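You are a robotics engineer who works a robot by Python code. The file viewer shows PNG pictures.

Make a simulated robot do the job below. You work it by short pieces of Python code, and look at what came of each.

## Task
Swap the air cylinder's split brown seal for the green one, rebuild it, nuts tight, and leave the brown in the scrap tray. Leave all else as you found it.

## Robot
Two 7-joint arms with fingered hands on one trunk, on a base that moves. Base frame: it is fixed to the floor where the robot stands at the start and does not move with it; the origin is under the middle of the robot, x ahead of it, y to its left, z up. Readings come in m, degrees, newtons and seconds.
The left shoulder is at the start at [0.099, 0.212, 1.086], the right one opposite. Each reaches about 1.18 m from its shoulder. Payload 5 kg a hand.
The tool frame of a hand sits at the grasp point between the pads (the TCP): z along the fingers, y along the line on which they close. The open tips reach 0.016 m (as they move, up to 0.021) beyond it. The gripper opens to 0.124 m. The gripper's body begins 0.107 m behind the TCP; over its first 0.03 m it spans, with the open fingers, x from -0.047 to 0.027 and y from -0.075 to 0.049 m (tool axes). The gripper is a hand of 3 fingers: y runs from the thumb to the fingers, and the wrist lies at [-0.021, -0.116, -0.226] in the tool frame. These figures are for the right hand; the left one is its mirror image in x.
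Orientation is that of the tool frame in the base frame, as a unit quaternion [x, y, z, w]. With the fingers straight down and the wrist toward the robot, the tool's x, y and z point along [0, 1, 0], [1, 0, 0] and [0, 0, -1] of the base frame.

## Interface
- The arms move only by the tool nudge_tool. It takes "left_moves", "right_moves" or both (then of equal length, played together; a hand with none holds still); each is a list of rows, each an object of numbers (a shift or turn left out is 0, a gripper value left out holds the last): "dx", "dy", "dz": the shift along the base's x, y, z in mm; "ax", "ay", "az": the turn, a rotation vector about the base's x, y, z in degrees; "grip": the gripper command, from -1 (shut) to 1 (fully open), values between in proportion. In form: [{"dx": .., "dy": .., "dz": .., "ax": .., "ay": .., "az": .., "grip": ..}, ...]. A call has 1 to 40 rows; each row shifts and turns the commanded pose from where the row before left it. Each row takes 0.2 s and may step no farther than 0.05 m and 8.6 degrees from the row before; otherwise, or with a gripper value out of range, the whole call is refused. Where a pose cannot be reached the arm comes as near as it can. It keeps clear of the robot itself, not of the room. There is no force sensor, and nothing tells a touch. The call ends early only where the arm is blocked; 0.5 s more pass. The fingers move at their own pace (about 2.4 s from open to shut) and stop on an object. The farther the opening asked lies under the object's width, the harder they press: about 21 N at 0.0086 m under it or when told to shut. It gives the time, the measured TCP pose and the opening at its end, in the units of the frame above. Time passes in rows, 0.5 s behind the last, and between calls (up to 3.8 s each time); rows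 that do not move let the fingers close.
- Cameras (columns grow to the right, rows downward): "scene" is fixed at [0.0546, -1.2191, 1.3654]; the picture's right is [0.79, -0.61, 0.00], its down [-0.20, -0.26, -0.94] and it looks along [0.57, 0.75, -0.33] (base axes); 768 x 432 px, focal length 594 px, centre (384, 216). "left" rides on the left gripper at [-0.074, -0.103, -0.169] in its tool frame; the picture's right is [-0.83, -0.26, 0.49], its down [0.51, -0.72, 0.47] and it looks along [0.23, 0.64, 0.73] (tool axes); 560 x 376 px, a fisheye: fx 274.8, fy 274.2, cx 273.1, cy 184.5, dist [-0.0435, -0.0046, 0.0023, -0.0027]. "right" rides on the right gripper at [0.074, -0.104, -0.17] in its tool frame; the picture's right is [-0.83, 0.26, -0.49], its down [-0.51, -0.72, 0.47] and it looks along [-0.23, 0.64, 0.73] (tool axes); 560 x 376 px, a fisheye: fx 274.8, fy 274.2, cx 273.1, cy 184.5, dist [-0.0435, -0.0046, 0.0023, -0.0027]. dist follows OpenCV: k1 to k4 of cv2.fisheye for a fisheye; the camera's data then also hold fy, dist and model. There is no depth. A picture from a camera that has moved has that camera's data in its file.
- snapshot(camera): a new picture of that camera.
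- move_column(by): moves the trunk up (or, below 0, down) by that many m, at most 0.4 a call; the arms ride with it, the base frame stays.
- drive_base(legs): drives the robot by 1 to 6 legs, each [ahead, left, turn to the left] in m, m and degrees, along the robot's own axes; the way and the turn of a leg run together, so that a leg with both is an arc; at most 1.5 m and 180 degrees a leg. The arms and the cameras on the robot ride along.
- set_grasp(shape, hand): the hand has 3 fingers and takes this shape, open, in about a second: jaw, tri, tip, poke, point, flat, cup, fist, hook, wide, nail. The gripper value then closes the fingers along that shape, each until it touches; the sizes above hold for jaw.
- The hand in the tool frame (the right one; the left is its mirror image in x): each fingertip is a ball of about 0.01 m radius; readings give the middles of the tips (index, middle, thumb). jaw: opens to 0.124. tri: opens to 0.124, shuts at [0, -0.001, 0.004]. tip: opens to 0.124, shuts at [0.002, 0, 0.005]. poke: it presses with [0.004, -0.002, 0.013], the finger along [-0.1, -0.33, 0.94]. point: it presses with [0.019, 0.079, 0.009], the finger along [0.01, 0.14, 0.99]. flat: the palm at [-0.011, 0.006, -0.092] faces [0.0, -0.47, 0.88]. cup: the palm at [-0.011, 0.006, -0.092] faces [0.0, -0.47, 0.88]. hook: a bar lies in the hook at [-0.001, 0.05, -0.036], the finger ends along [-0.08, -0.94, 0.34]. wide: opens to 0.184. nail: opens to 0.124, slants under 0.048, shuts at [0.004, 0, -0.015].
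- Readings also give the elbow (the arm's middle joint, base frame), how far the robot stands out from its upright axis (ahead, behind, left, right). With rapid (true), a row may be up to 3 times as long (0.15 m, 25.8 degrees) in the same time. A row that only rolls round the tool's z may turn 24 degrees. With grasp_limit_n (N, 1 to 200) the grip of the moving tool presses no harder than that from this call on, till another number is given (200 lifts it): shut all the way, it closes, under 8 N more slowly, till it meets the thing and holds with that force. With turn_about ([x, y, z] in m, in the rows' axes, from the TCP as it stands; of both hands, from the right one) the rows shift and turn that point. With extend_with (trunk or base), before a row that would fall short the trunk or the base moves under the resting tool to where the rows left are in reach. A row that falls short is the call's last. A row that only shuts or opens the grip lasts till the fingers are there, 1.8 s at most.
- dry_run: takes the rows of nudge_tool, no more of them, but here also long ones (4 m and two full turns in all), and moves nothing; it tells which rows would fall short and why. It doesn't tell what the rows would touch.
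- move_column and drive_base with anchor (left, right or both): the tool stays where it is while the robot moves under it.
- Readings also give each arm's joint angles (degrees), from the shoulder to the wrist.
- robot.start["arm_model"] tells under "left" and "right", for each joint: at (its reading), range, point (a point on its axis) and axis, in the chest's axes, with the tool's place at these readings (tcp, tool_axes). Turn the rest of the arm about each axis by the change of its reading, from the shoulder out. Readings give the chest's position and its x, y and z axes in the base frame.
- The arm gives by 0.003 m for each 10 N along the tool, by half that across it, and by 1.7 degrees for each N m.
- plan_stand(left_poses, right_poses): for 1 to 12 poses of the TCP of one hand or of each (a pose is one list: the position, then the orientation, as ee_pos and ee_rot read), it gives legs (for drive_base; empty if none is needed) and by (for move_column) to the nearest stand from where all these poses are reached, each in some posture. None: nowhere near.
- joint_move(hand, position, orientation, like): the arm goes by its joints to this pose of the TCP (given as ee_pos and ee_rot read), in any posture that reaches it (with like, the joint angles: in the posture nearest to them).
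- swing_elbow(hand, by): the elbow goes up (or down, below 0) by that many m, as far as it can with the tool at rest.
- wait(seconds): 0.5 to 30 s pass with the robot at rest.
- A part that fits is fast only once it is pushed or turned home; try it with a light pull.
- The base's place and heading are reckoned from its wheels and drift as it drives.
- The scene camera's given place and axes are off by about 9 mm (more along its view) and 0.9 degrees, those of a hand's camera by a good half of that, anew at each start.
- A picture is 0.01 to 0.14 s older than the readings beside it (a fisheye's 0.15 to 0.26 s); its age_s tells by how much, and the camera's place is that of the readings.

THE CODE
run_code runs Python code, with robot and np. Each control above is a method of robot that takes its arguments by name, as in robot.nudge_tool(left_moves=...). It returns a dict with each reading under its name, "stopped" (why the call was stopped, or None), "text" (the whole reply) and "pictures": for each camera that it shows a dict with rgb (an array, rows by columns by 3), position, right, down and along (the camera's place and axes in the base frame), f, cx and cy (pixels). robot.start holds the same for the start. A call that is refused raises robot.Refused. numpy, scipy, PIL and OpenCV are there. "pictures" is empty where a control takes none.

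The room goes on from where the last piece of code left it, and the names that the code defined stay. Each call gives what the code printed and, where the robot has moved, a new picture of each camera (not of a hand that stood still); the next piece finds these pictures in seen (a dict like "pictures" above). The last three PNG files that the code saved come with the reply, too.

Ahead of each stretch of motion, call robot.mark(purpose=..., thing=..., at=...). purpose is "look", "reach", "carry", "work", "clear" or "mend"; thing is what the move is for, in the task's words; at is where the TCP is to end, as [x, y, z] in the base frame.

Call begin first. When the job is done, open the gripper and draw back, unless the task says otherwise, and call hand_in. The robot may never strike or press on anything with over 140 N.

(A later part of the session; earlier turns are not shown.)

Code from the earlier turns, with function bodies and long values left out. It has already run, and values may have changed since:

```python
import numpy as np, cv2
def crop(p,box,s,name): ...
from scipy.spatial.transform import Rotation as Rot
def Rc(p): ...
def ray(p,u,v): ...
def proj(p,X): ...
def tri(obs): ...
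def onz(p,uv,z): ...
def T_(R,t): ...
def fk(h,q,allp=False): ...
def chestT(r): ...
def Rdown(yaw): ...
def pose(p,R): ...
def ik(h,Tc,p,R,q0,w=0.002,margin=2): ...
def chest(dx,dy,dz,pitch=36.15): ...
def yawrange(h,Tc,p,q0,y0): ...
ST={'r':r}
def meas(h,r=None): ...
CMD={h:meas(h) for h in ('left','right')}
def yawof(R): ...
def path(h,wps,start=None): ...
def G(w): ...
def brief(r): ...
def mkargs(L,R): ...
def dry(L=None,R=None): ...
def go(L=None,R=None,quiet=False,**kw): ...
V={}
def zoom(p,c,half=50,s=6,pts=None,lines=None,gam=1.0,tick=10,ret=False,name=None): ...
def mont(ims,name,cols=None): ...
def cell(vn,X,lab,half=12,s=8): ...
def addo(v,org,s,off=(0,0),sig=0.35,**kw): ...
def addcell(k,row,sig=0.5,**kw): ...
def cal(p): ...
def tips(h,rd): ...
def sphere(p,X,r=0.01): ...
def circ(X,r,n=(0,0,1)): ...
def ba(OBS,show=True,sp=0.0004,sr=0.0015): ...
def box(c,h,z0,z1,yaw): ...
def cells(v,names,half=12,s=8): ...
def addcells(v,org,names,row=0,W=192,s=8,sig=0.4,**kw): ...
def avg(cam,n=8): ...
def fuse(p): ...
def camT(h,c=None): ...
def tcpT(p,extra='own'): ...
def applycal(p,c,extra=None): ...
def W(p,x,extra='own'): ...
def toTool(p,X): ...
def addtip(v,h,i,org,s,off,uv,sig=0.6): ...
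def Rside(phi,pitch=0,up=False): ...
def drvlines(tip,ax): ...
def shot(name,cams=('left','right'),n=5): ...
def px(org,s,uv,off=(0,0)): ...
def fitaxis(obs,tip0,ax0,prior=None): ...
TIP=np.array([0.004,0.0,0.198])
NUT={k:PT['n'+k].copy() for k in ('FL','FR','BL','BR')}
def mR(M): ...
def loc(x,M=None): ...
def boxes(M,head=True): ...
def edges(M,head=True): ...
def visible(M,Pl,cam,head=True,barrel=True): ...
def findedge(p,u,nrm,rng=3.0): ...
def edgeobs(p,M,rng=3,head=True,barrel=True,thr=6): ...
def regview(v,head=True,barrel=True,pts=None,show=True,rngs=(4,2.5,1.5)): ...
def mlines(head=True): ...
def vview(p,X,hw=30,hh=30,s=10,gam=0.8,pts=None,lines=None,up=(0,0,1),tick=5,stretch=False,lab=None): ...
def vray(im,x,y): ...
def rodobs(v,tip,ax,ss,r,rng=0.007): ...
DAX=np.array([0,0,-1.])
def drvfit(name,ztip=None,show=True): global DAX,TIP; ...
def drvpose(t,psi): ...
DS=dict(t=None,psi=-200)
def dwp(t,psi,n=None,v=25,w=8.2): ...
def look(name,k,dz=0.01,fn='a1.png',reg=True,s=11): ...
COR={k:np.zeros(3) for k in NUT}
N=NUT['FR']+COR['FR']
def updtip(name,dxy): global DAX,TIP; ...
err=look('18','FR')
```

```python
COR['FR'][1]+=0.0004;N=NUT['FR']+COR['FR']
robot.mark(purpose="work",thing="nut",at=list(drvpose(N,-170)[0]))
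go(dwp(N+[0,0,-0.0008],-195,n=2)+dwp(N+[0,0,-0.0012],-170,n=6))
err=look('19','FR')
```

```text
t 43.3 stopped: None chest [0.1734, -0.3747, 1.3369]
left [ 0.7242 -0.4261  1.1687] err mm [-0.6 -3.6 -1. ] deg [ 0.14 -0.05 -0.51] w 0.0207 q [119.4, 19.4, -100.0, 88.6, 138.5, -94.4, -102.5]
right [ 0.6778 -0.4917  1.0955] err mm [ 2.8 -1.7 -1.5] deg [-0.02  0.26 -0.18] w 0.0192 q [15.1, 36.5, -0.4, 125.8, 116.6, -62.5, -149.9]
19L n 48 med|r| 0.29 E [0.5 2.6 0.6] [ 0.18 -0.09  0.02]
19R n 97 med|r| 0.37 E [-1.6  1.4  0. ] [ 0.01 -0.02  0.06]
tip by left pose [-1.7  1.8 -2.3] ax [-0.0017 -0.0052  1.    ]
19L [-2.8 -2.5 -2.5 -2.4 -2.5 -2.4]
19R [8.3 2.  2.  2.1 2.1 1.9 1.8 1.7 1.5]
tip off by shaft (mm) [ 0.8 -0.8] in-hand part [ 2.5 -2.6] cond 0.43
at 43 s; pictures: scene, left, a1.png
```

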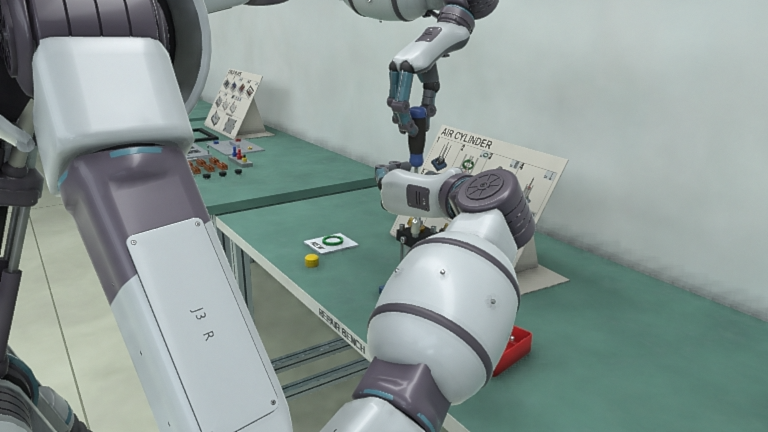

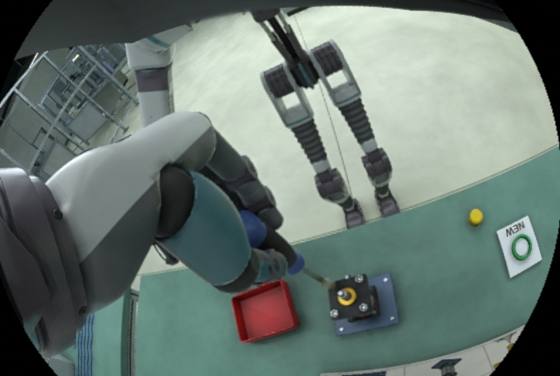

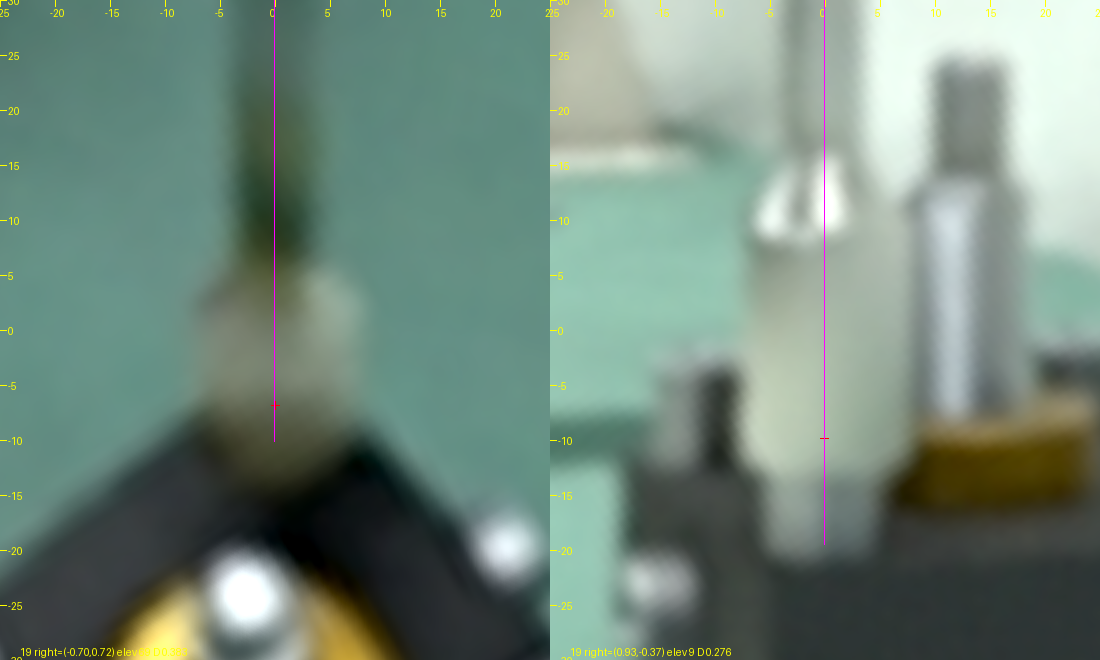

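```python
N=NUT['FR']+COR['FR']+[0.001,-0.001,0]
go(dwp(N+[0,0,-0.005],-170,n=2)+dwp(N+[0,0,-0.005],-80,w=6))
err=look('20','FR')
print(ST['r']['left_fingertips'])
```

```text
t 47.3 stopped: None chest [0.1734, -0.3745, 1.3341]
left [ 0.7152 -0.4362  1.1671] err mm [-5.1 -5.3  1.2] deg [-0.21  0.23 -0.24] w 0.0017 q [141.0, 32.4, -122.5, 115.3, 125.4, -31.0, -18.5]
right [ 0.6765 -0.493   1.0946] err mm [ 1.5 -3.  -2.4] deg [-0.03  0.07 -0.1 ] w 0.0192 q [15.6, 36.7, -0.2, 126.3, 116.6, -62.3, -149.4]
20L n 69 med|r| 0.2 E [1.1 0.8 0.7] [ 0.1  -0.06 -0.03]
20R n 92 med|r| 0.44 E [-2.4  1.6  0.7] [ 0.05 -0.01  0.07]
tip by left pose [-5.1 -4.7 -4.6] ax [0.0032 0.0029 1.    ]
20L [-6.3 -8.3 -6.8 -7.2 -7.3 -8.1]
20R [5.5 6.2 7.  7.7 8.2 8.3 7.7 8.2 8. ]
tip off by shaft (mm) [10.3 -5.3] in-hand part [15.4 -0.6] cond 0.91
[[-0.0097, 0.0056, 0.0049], [0.015, 0.0075, 0.0031], [-0.0031, -0.007, 0.0012]]
at 47 s; pictures: scene, left, a1.png
```

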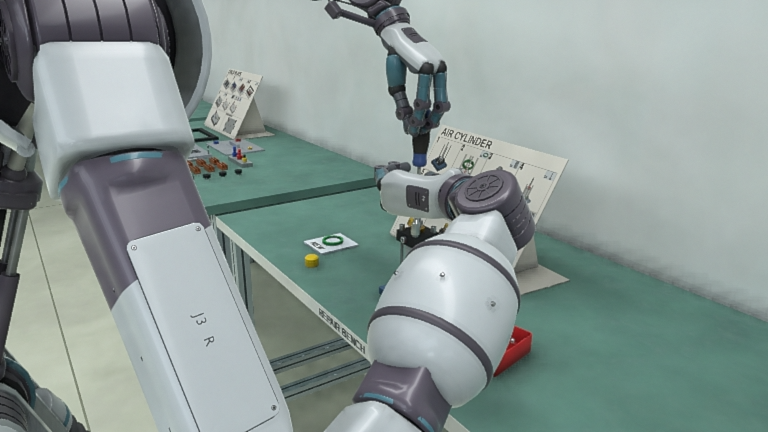

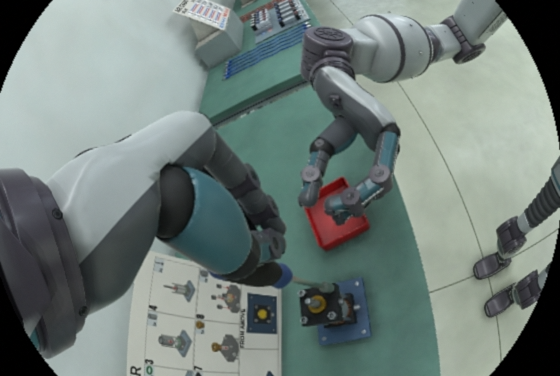

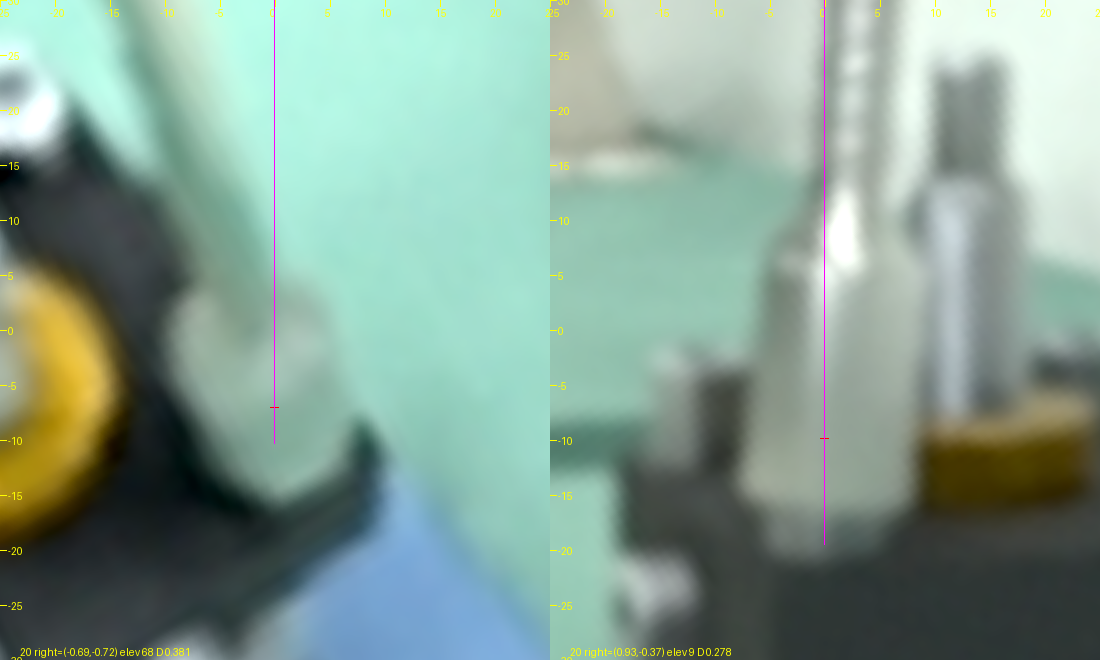

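```python
shot('20',('scene',))
zoom(V['20L'],(275,260),(75,65),7,gam=0.7,name='a1.png')
zoom(V['20S'],(420,125),(45,55),9,gam=0.7,name='a2.png')
zoom(V['20R'],(260,270),(140,90),5,gam=0.7,name='a3.png')
print(ST['r']['text'])
```

```text
a1.png origin 200 195 scale 7
a2.png origin 375 70 scale 9
a3.png origin 120 180 scale 5
clock: 47.3
left_ee_pos: [0.7152, -0.4362, 1.1671]
left_ee_rot: [0.996, 0.085, -0.013, 0.01]
left_grip_width: 0.0017
left_shape: jaw
left_fingertips: [[-0.0097, 0.0056, 0.0049], [0.015, 0.0075, 0.0031], [-0.0031, -0.007, 0.0012]]
left_joint angles: [141.0, 32.4, -122.5, 115.3, 125.4, -31.0, -18.5]
left_elbow: [0.5542, 0.0659, 1.5445]
right_ee_pos: [0.6765, -0.493, 1.0946]
right_ee_rot: [-0.27, 0.654, 0.27, 0.653]
right_grip_width: 0.0192
right_shape: jaw
right_fingertips: [[0.0095, 0.0201, 0.0048], [-0.0162, 0.0204, 0.0052], [-0.0001, -0.021, 0.0045]]
right_joint angles: [15.6, 36.7, -0.2, 126.3, 116.6, -62.3, -149.4]
right_elbow: [0.2151, -0.8724, 0.9463]
left joints allow a turn about the tool's z of: [170.0, -20.0]
trunk travel left (down, up): [-0.515, 0.049]
robot x, y, heading: [0.1502, -0.3718, 0.1]
stands out: [0.639, 0.26, 0.531, 0.59]
chest position: [0.1734, -0.3745, 1.3341]
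chest axes: [[0.9544, -0.0035, -0.2986], [0.004, 1.0, 0.001], [0.2986, -0.0021, 0.9544]]
at 47 s; pictures: a1.png, a2.png, a3.png
```

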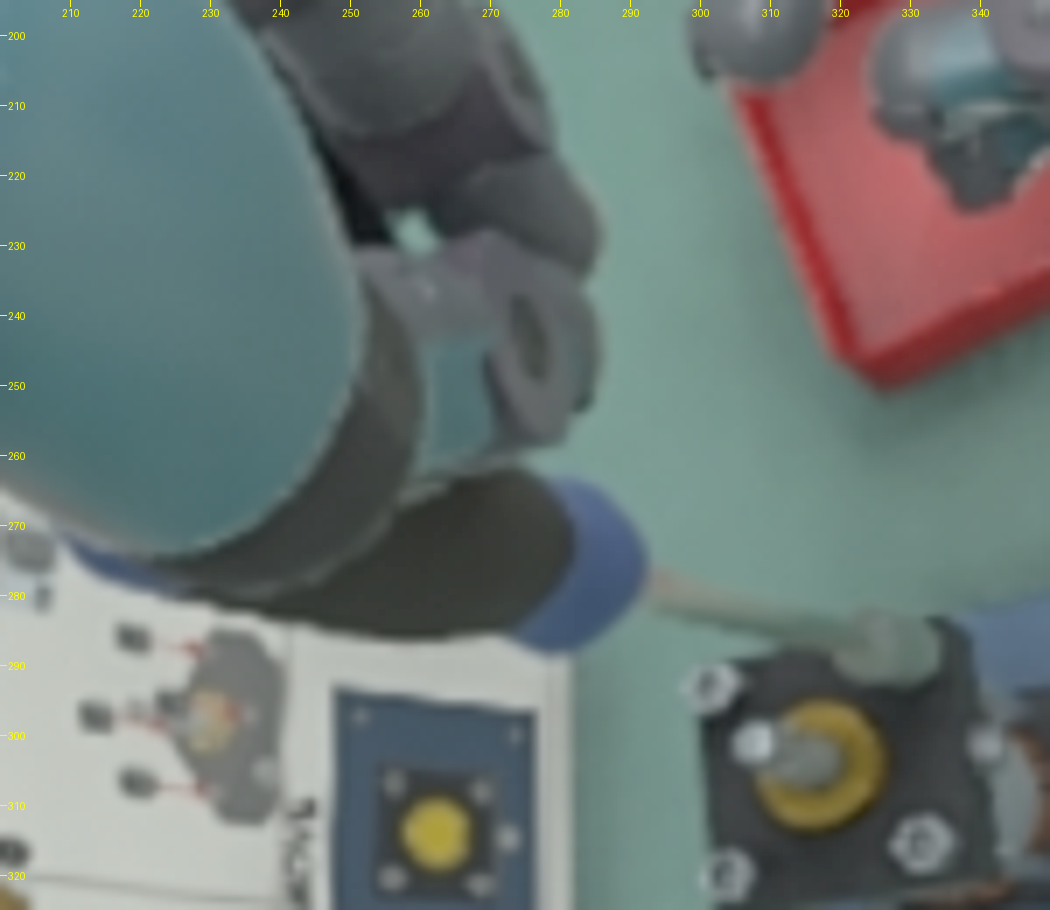

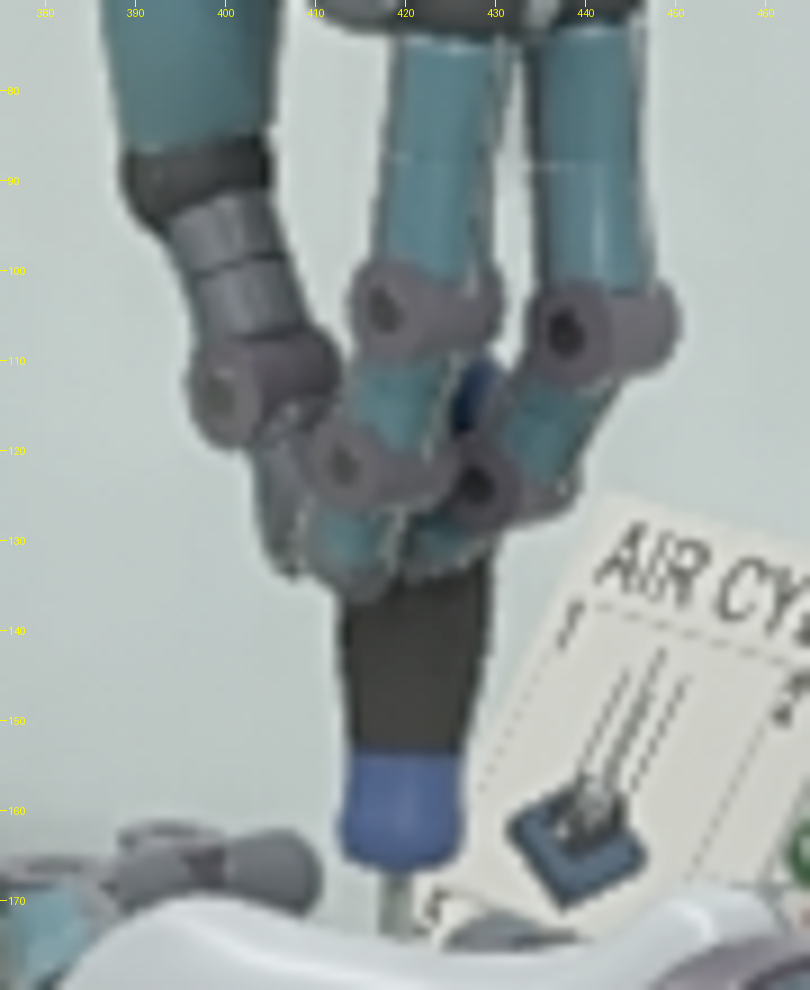

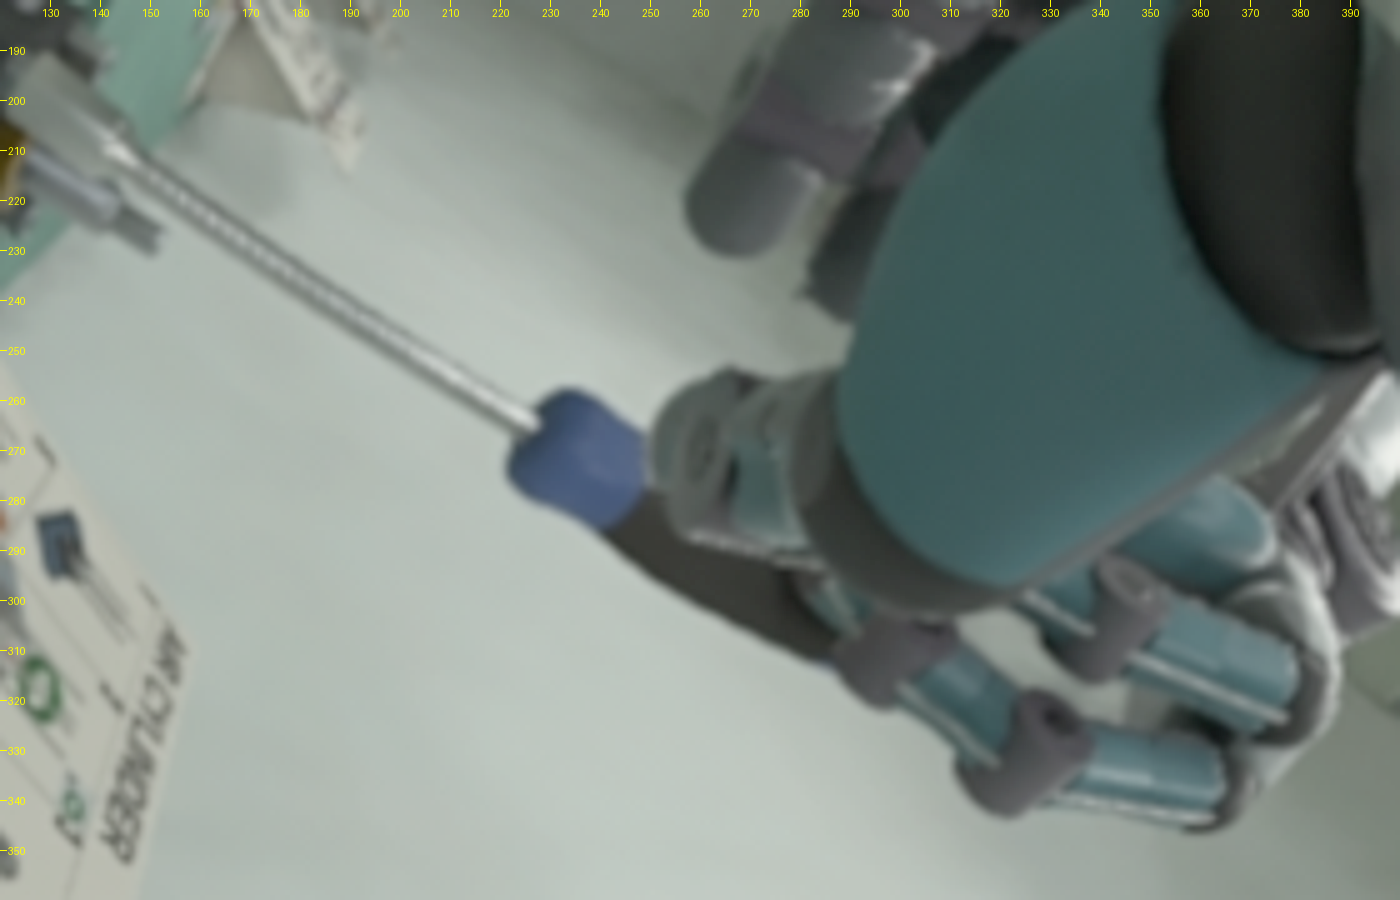

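```python
ob=[('20L',px((200,195),7,u_),None,0.4) for u_ in [(660,590),(830,635)]]+[('20R',px((120,180),5,u_),None,0.4) for u_ in [(530,420),(300,275)]]+[('20S',px((375,70),9,u_),None,0.4) for u_ in [(402,810),(414,640)]]
def prior(t,a):
    y=t+a*0.003;return list((y-NUT['FR'])[:2]/0.0005)+[(t[2]-NUT['FR'][2]+0.006)/0.0005]
tip,ax=fitaxis(ob,NUT['FR']-[0,0,0.006],np.array([0.1,0.05,1]),prior)
print(tip,ax,np.degrees(np.arccos(ax[2])),'handle in tool',toTool(V['20L'],tip+ax*0.194))
mont([zoom(V['20L'],(275,260),(75,65),5,gam=0.7,lines=drvlines(tip,ax)),zoom(V['20S'],(420,125),(45,55),6,gam=0.7,lines=drvlines(tip,ax))],'a1.png')
for v in ['14L','15L','16L','17L','18L','19L','20L']:
    p=V[v];T=tcpT(p);print(v,np.round((T[:3,3]-p['cmd']['left'][0])*1000,1),np.round(np.degrees((Rot.from_matrix(T[:3,:3])*p['cmd']['left'][1].inv()).as_rotvec()),2),p['read']['chest position'],p['read']['chest axes'][2])
```

```text
res [-0.1 -0.2 -0.3 -0.4  0.1  0.5 -0.   0.   0.  -0.   0.  -0.2  0.3  0. ] sd [0.4 0.4 0.5 5.  5.6]
[ 0.7265 -0.4303  0.9652] [0.0937 0.0512 0.9943] 6.1298114972466475 handle in tool [ 0.031 -0.01   0.008]
14L [-0.3  0.   1.1] [-0.07 -0.14  0.02] [0.1743, -0.3721, 1.336] [0.295, -0.0009, 0.9555]
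15L [-0.5 -0.6  1.1] [-0.03 -0.4  -0.05] [0.1725, -0.3725, 1.3363] [0.2924, -0.0009, 0.9563]
16L [-0.2 -0.5  3.3] [-0.06 -0.31 -0.04] [0.1717, -0.3734, 1.3359] [0.2913, -0.0011, 0.9566]
17L [ 0.4 -1.2 -0.1] [ 0.06 -0.27  0.01] [0.1731, -0.3731, 1.3368] [0.2925, -0.0011, 0.9563]
18L [ 0.6 -0.7  0.2] [-0.06 -0.16 -0.07] [0.1731, -0.3731, 1.3369] [0.2923, -0.001, 0.9563]
19L [-0.8 -0.6 -0.2] [ 0.3  -0.1  -0.37] [0.1734, -0.3747, 1.3369] [0.2907, -0.0012, 0.9568]
20L [-4.4 -4.5  1.2] [-0.17  0.18 -0.28] [0.1734, -0.3745, 1.3341] [0.2986, -0.0021, 0.9544]
at 47 s; pictures: a1.png
```

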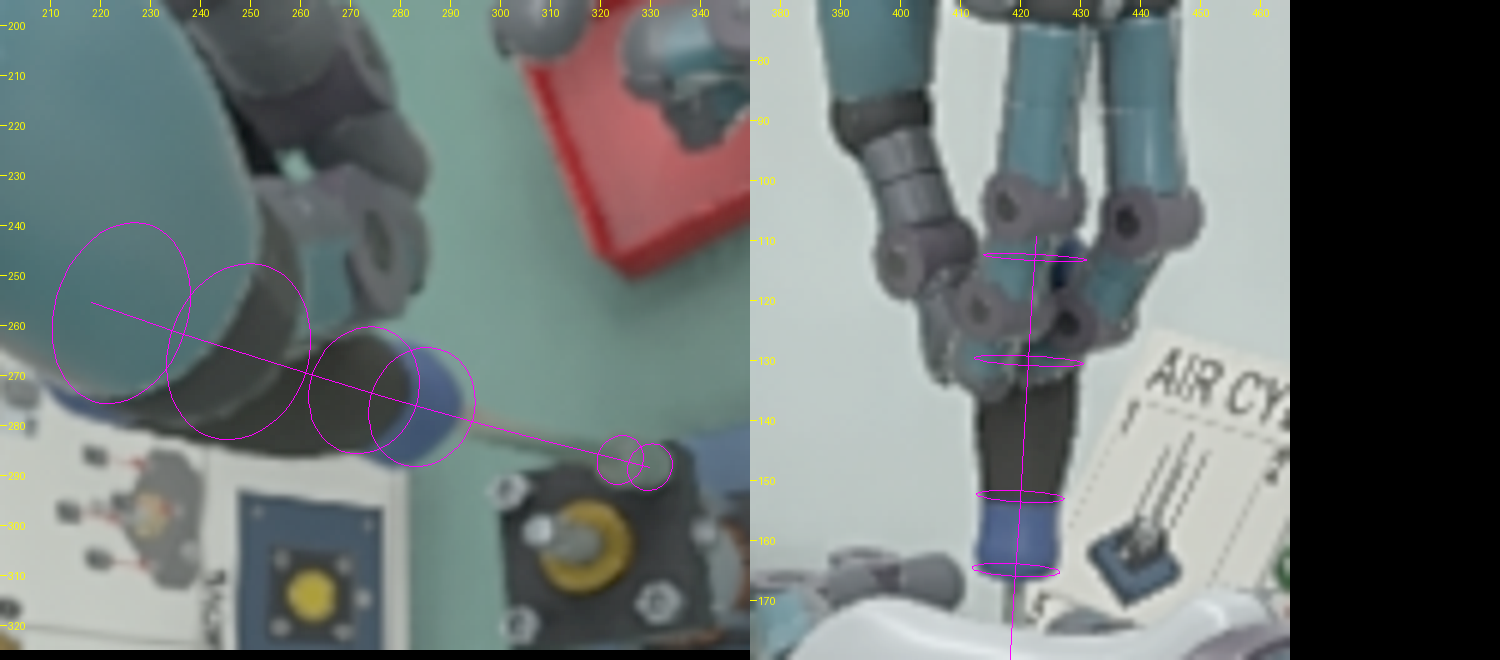

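```python
robot.mark(purpose="mend",thing="nut driver",at=list(tip+ax*0.198))
go([dict(n=1,g=G(0.06))])
shot('21',('left','right','scene'));regview('21L');regview('21R')
zoom(V['21L'],(275,260),(75,65),6,gam=0.7,name='a1.png')
zoom(V['21S'],(420,130),(35,45),10,gam=0.7,name='a2.png')
zoom(V['21R'],(260,270),(140,90),5,gam=0.7,name='a3.png')
```

```text
t 48.4 stopped: None chest [0.1738, -0.3728, 1.3354]
left [ 0.7206 -0.4335  1.166 ] err mm [ 0.3 -2.6  0.1] deg [ 0.04  0.03 -0.13] w 0.059 q [141.0, 32.4, -122.7, 115.1, 125.1, -31.0, -18.6]
right [ 0.6773 -0.4915  1.0969] err mm [ 2.3 -1.5 -0.1] deg [-0.12  0.3  -0.28] w 0.0192 q [15.6, 36.7, -0.2, 126.2, 116.6, -62.4, -149.5]
21L n 69 med|r| 0.22 E [-0.1 -0.   0.3] [ 0.02  0.06 -0.01]
21R n 100 med|r| 0.41 E [-1.5  1.4 -0.7] [ 0.03 -0.03  0.03]
a1.png origin 200 195 scale 6
a2.png origin 385 85 scale 10
a3.png origin 120 180 scale 5
at 49 s; pictures: scene, left, a1.png, a2.png, a3.png
```

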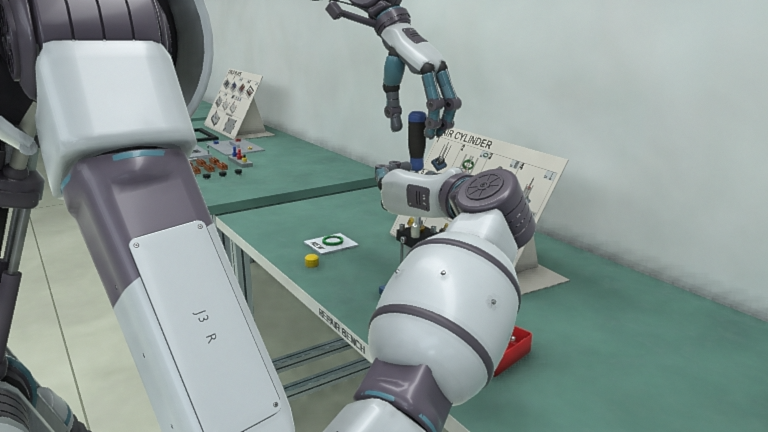

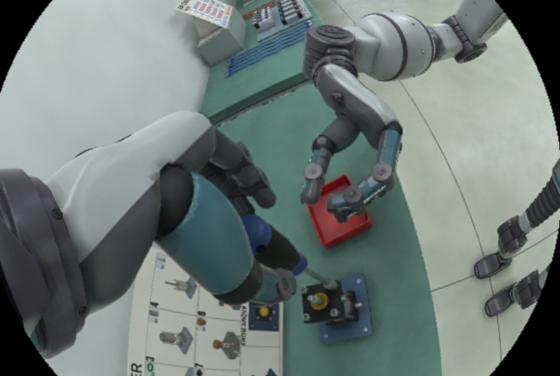

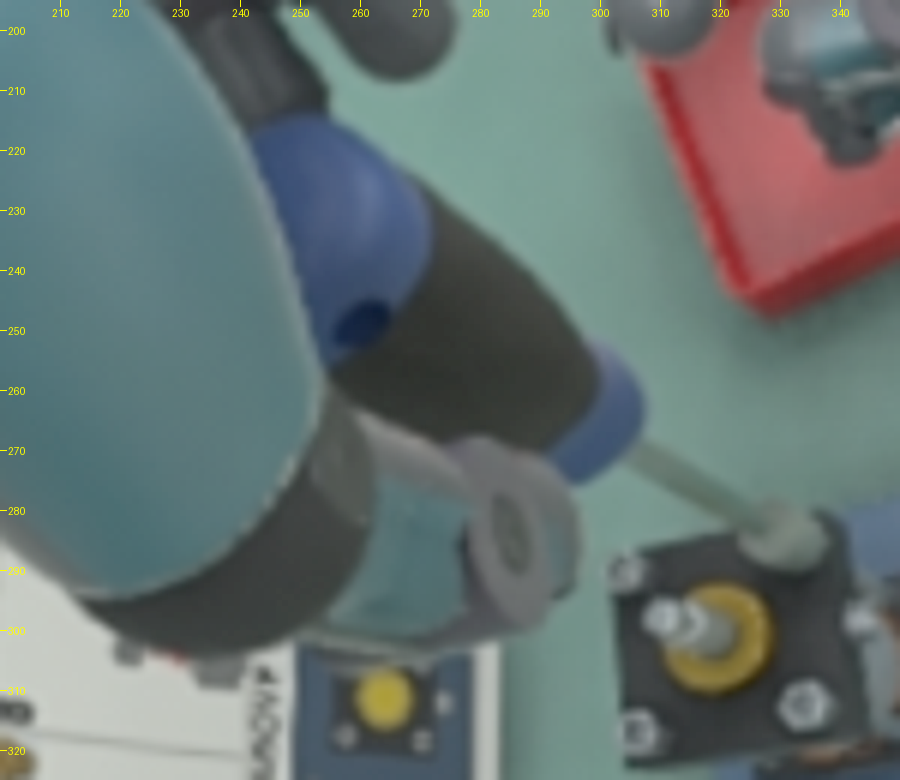

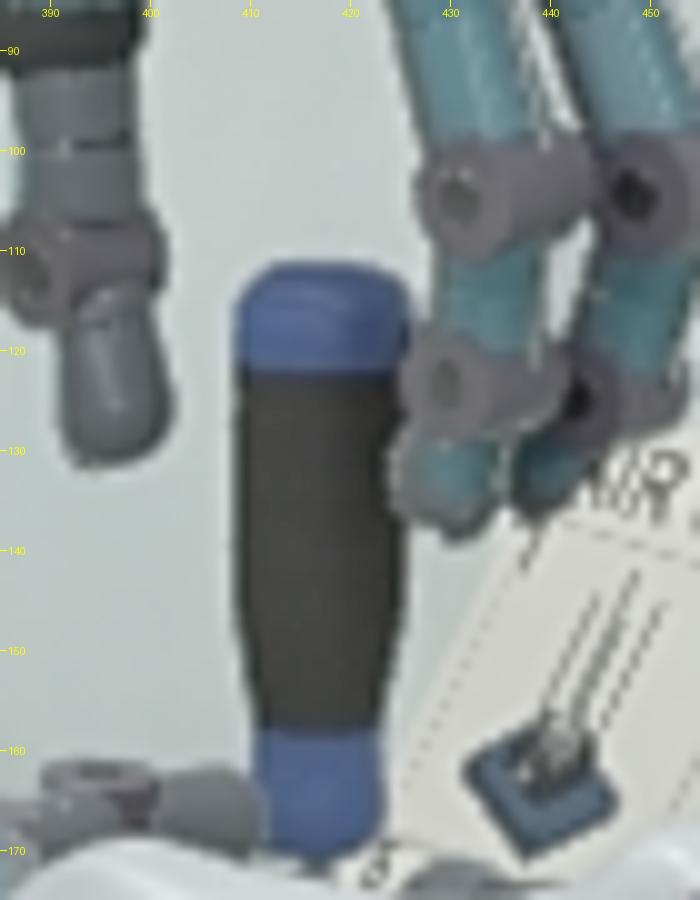

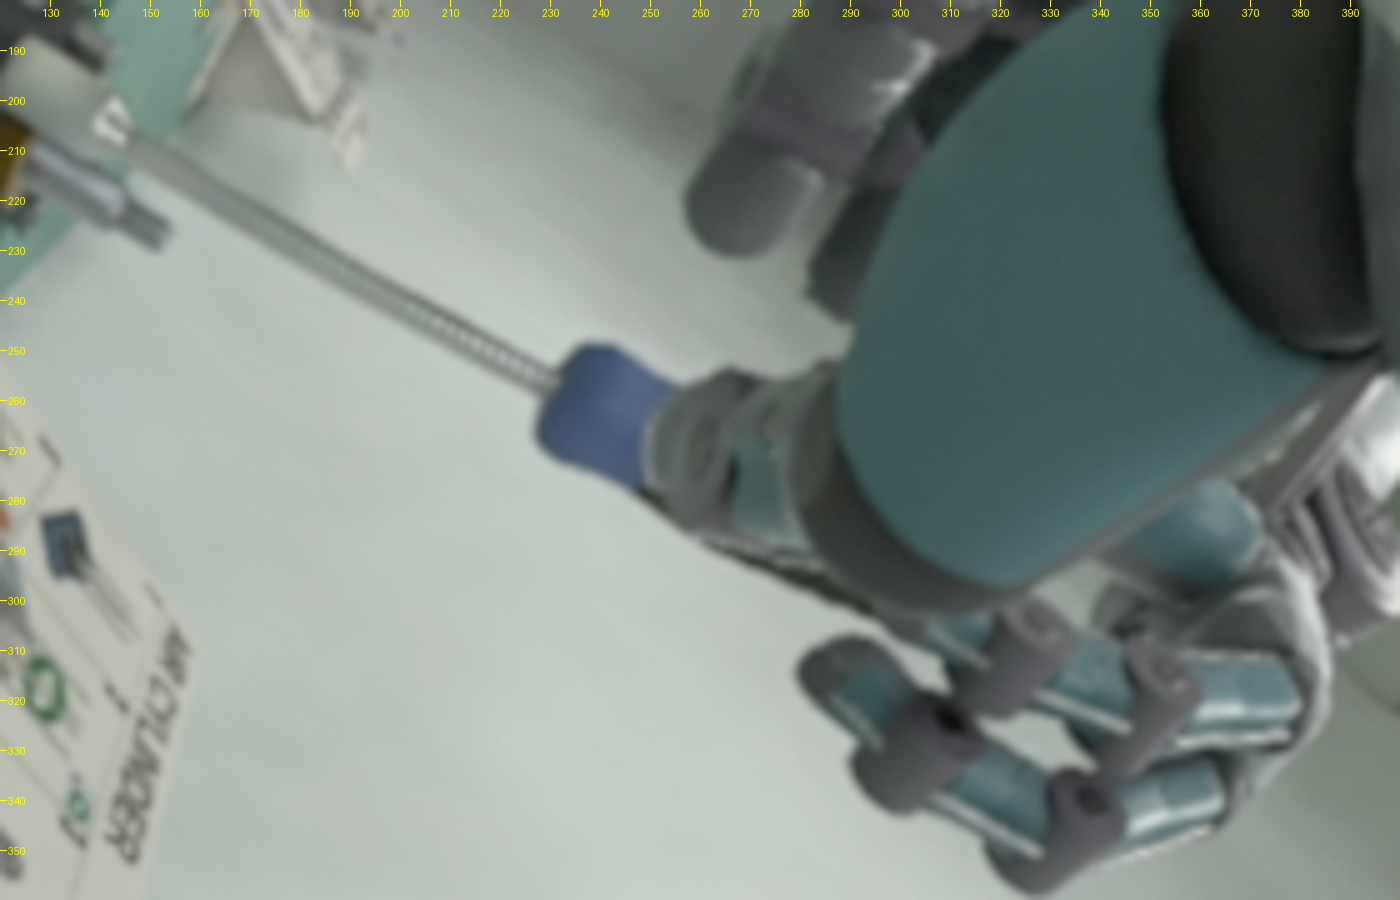

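```python
def holeaz(v,uv,c,r=0.0148):
    o,d=ray(cal(V[v]),*uv);a=d[:2]@d[:2];b=2*(o[:2]-c[:2])@d[:2];cc=(o[:2]-c[:2])@(o[:2]-c[:2])-r*r
    t=(-b-np.sqrt(max(b*b-4*a*cc,0)))/(2*a);X=o+t*d;return np.degrees(np.arctan2(X[1]-c[1],X[0]-c[0]))%180,X[2]
ob=[('21L',px((200,195),6,u_),None,0.4) for u_ in [(650,460),(740,508)]]+[('21R',px((120,180),5,u_),None,0.4) for u_ in [(550,380),(200,172)]]+[('21S',px((385,85),10,u_),None,0.4) for u_ in [(318,760),(322,330)]]
ob+=[('21R',px((120,180),5,(563,385)),0.1255,0.7)]
tip,ax=fitaxis(ob,NUT['FR']-[0,0,0.008],np.array([0.,0.,1]),lambda t,a:list((t-NUT['FR'])[:2]/0.0005))
print(tip,ax,'handle in tool',toTool(V['21L'],tip+ax*0.194))
print('hole now',holeaz('21L',px((200,195),6,(362,323)),tip+ax*0.21))
print('hole at handover',holeaz('11S',px((448,120),14,(327,252)),np.array([0.7421,-0.5507,0])))
vview('21R',NUT['FR']+[0,0,0.01],25,30,11,pts=[NUT['FR']],stretch=True).save('a1.png')
print(robot.dry_run(left_moves=[dict(az=30)]*5)['text'])
print(robot.dry_run(left_moves=[dict(az=-30)]*3+[dict(az=30)]*8)['text'])
print(robot.snapshot(camera='left')['text'][:200])
```

```text
res [-0.3  0.8  1.  -3.1  1.  -0.6  0.1 -0.1 -0.1  0.   0.   0.   0.  -2.5
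  0.5] sd [0.4 0.4 0.7 4.7 5.9]
[ 0.7256 -0.4301  0.9641] [0.0079 0.0058 1.    ] handle in tool [ 0.0079 -0.0023  0.008 ]
hole now (np.float64(120.53174018853524), np.float64(1.1786434436008766))
hole at handover (np.float64(28.118215668934397), np.float64(1.1644532061072401))
every row is in reach
left fingertips at the last pose, as now bent (base frame): [[0.742, -0.399, 1.161], [0.719, -0.391, 1.16], [0.706, -0.471, 1.161]]
every row is in reach
left fingertips at the last pose, as now bent (base frame): [[0.742, -0.399, 1.161], [0.719, -0.391, 1.16], [0.706, -0.471, 1.161]]
taken
at 49 s; pictures: scene, a1.png
```

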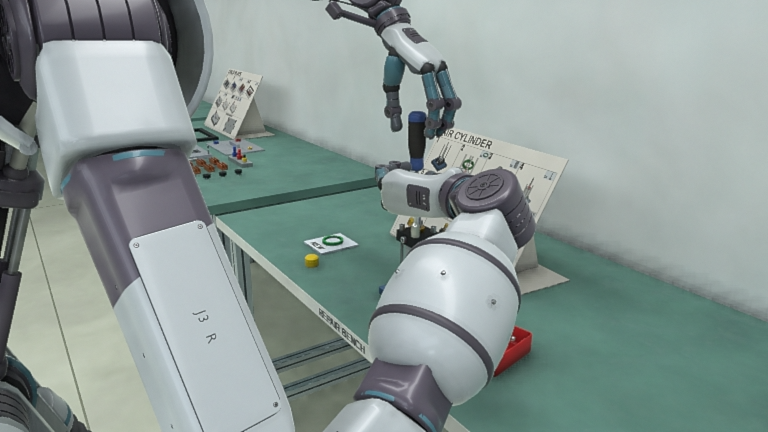

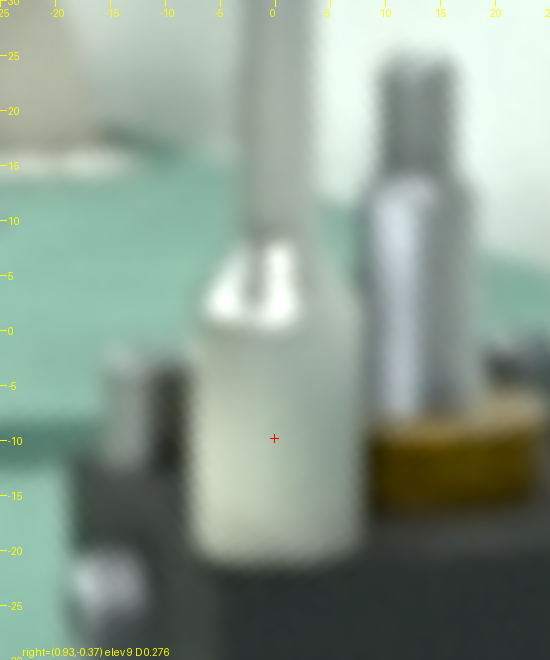

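```python
OFF=tcpT(V['21L'])[:3,3]-CMD['left'][0];print(OFF)
TIP=np.array([0.0005,-0.0005,0.194]);DAX=np.array([0,0,-1.])
N=np.array([0.7271,-0.4295,0.961]);DS.update(t=N,psi=-80)
p,R=drvpose(N,-80)
robot.mark(purpose="mend",thing="nut driver",at=list(p))
go([dict(p=p,R=R,n=2,g=G(0.044)),dict(n=1)])
shot('22',('left',));regview('22L');print(toTool(V['22L'],N+[0,0,0.19]))
go([dict(n=1,g=-1),dict(n=1)]);print(ST['r']['left_fingertips'])
shot('23',('left',));regview('23L')
mont([zoom(V[v],(275,245),(65,55),6,gam=0.7,lines=drvlines(N,np.array([0,0,1.]))) for v in ('22L','23L')],'a1.png')
```

```text
[-0.0004 -0.0016  0.0005]
t 49.8 stopped: None chest [0.1738, -0.3726, 1.3354]
left [ 0.7263 -0.4313  1.1539] err mm [-0.8 -2.8 -0.6] deg [ 0.34  0.03 -0.13] w 0.0437 q [140.8, 31.2, -124.0, 114.6, 123.0, -30.4, -17.9]
right [ 0.6772 -0.4914  1.0968] err mm [ 2.2 -1.4 -0.2] deg [-0.12  0.3  -0.28] w 0.0192 q [15.6, 36.7, -0.2, 126.2, 116.6, -62.4, -149.5]
22L n 67 med|r| 0.2 E [-0.4  0.8  0.4] [ 0.05  0.08 -0.01]
[ 0.0007 -0.0007  0.003 ]
t 51.4 stopped: None chest [0.1739, -0.3728, 1.3353]
left [ 0.7263 -0.4314  1.1536] err mm [-0.8 -2.9 -0.9] deg [ 0.34  0.03 -0.13] w 0.0237 q [140.8, 31.2, -124.0, 114.6, 123.0, -30.3, -17.9]
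right [ 0.6773 -0.4915  1.0965] err mm [ 2.3 -1.5 -0.5] deg [-0.12  0.3  -0.28] w 0.0192 q [15.6, 36.7, -0.2, 126.2, 116.6, -62.4, -149.5]
[[-0.0087, 0.0222, 0.0048], [0.0151, 0.0172, 0.0051], [0.0001, -0.0237, 0.0028]]
23L n 67 med|r| 0.16 E [-0.2  0.8  0.4] [ 0.06  0.06 -0.01]
at 51 s; pictures: scene, left, a1.png
```

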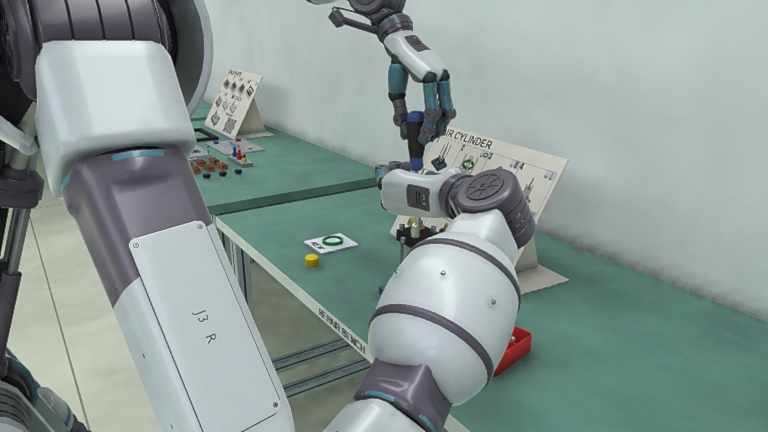

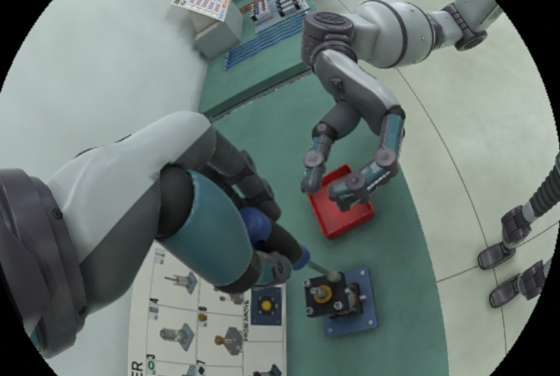

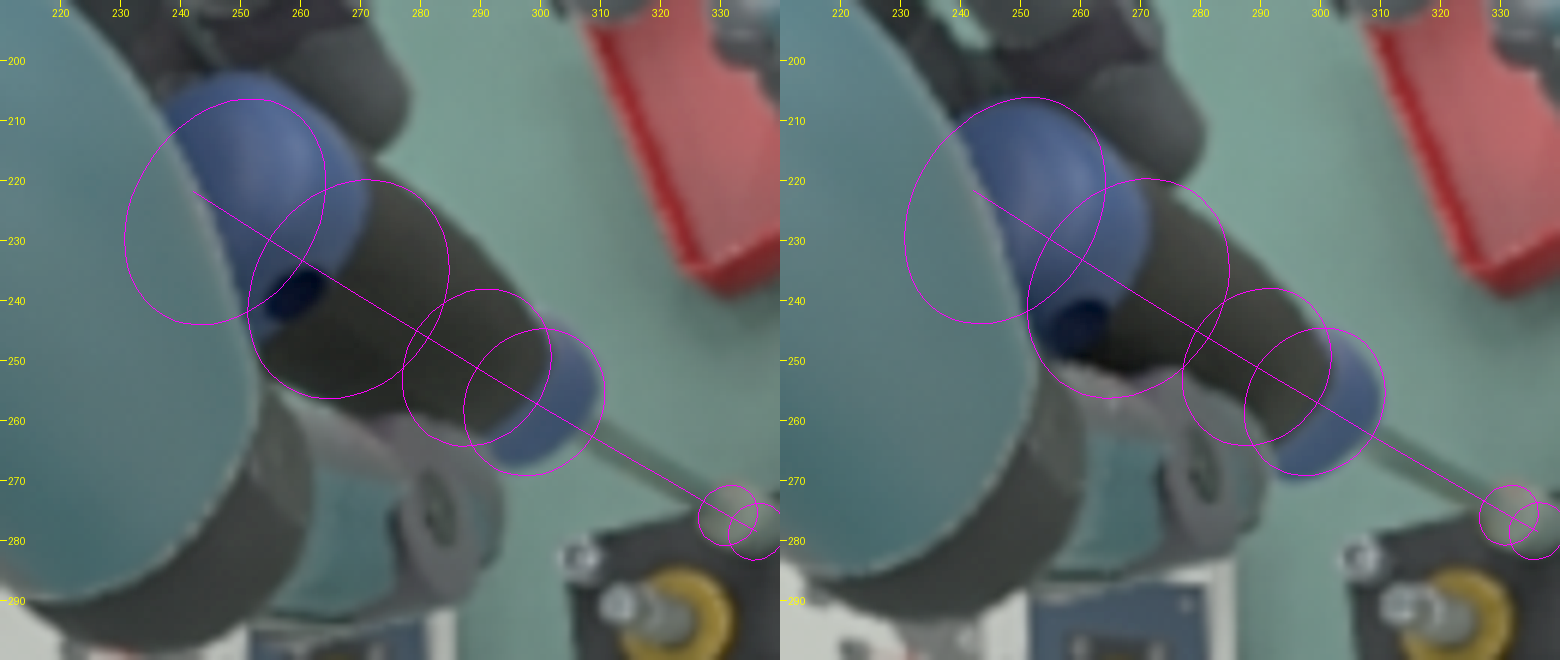

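```python
def hc(rd=None,h='left'):
    t=np.array((rd or ST['r'])[h+'_fingertips'])[:,:2];A=2*(t[1:]-t[0]);b=(t[1:]**2).sum(1)-(t[0]**2).sum();c=np.linalg.solve(A,b)
    return np.round(c*1000,1),round(np.linalg.norm(t[0]-c)*1000,1)
robot.mark(purpose="work",thing="nut",at=list(drvpose(N,-50)[0]))
go(dwp(N,-50,w=5));print(ST['r']['left_fingertips'],hc())
shot('24',('left',));regview('24L')
mont([zoom(V[v],(275,245),(65,55),6,gam=0.7,lines=drvlines(N,np.array([0,0,1.]))) for v in ('23L','24L')],'a1.png')
```

```text
t 53.2 stopped: None chest [0.1737, -0.3731, 1.3359]
left [ 0.7267 -0.4329  1.1533] err mm [-0.7 -4.3 -1.2] deg [-0.29  0.14 -0.59] w 0.0207 q [149.7, 26.4, -131.8, 122.5, 82.3, -25.7, 50.3]
right [ 0.6775 -0.4918  1.0971] err mm [ 2.5 -1.8  0.1] deg [-0.03  0.07 -0.1 ] w 0.0192 q [15.5, 36.7, -0.2, 126.1, 116.6, -62.4, -149.5]
[[-0.0088, 0.019, 0.0043], [0.0161, 0.017, 0.0042], [0.0054, -0.0233, 0.0031]] (array([ 2.1, -0.9]), np.float64(22.7))
24L n 81 med|r| 0.25 E [-0.4  0.8  0.6] [0.03 0.12 0.  ]
at 53 s; pictures: scene, left, a1.png
```

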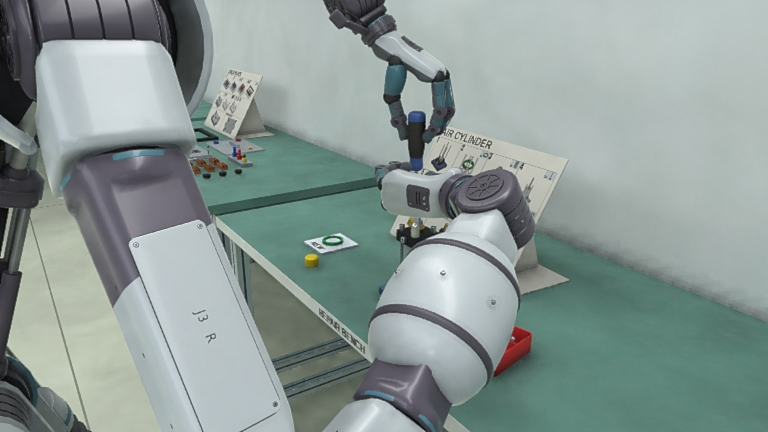

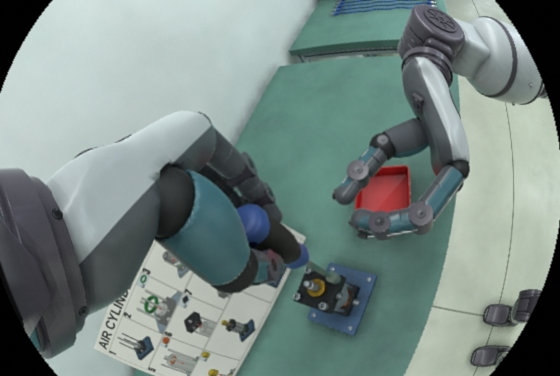

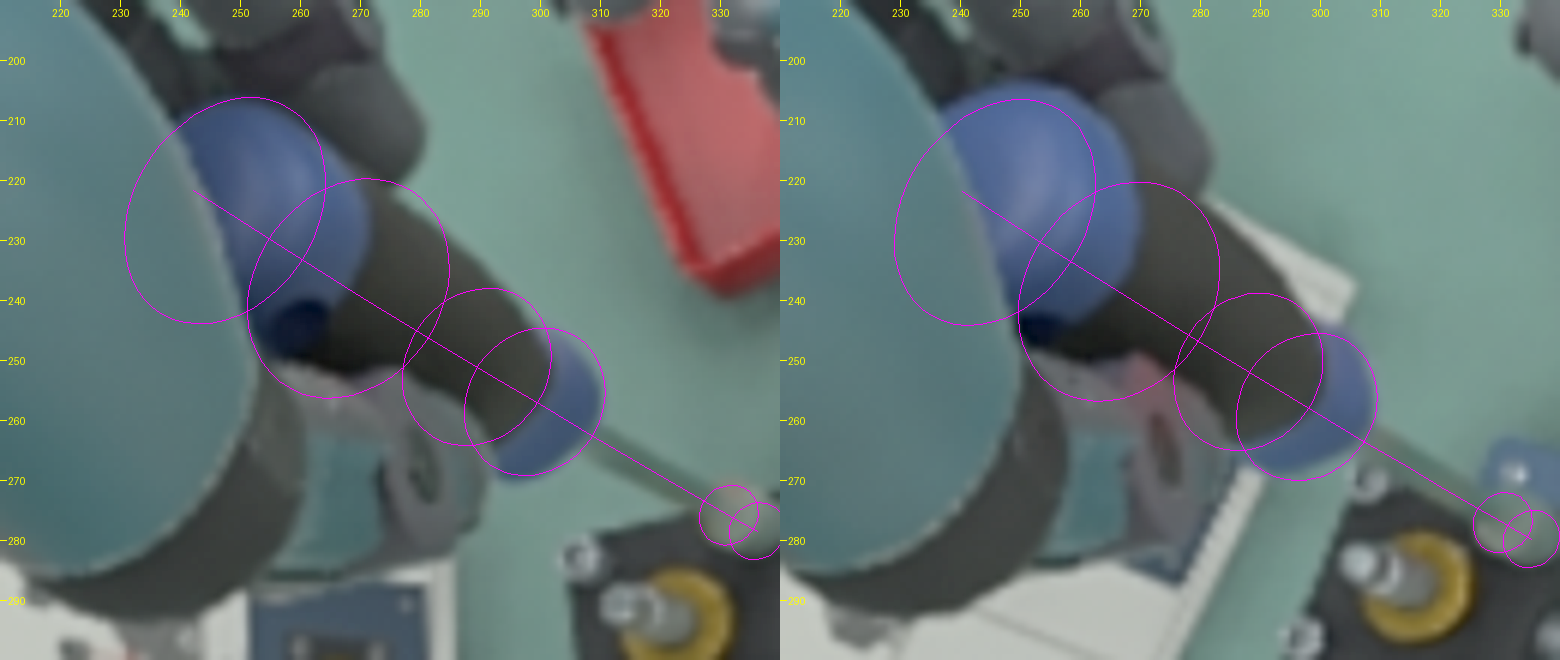

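```python
print('hole 23',holeaz('23L',px((210,190),6,(1078-780,327)),N),'hole 24',holeaz('24L',px((210,190),6,(1040-780,328)),N+[0,0,0]))
go(dwp(N,-30,w=5));print(ST['r']['left_fingertips'],hc())
shot('25',('left','scene'));regview('25L')
mont([zoom(V['25L'],(275,245),(65,55),6,gam=0.7),zoom(V['25S'],(418,130),(30,33),10,gam=0.7)],'a1.png')
```

```text
hole 23 (np.float64(104.8178006439492), np.float64(1.1719289226346667)) hole 24 (np.float64(127.01236108213641), np.float64(1.1752058353375516))
t 54.7 stopped: None chest [0.1736, -0.3725, 1.3358]
left [ 0.7281 -0.4302  1.1531] err mm [ 0.4 -1.6 -1.4] deg [-0.14 -0.21 -0.35] w 0.019 q [144.1, 27.6, -123.5, 125.4, 68.5, -45.4, 78.8]
right [ 0.6773 -0.4913  1.0965] err mm [ 2.3 -1.3 -0.5] deg [-0.09  0.22 -0.1 ] w 0.0192 q [15.3, 36.6, -0.3, 125.9, 116.6, -62.4, -149.8]
[[-0.0085, 0.0231, 0.005], [0.0163, 0.0096, 0.0031], [-0.0079, -0.0208, 0.0023]] (array([-4.3,  1.2]), np.float64(22.3))
25L n 71 med|r| 0.2 E [ 0.8 -0.1  0.6] [-0.    0.05 -0.02]
at 55 s; pictures: scene, left, a1.png
```

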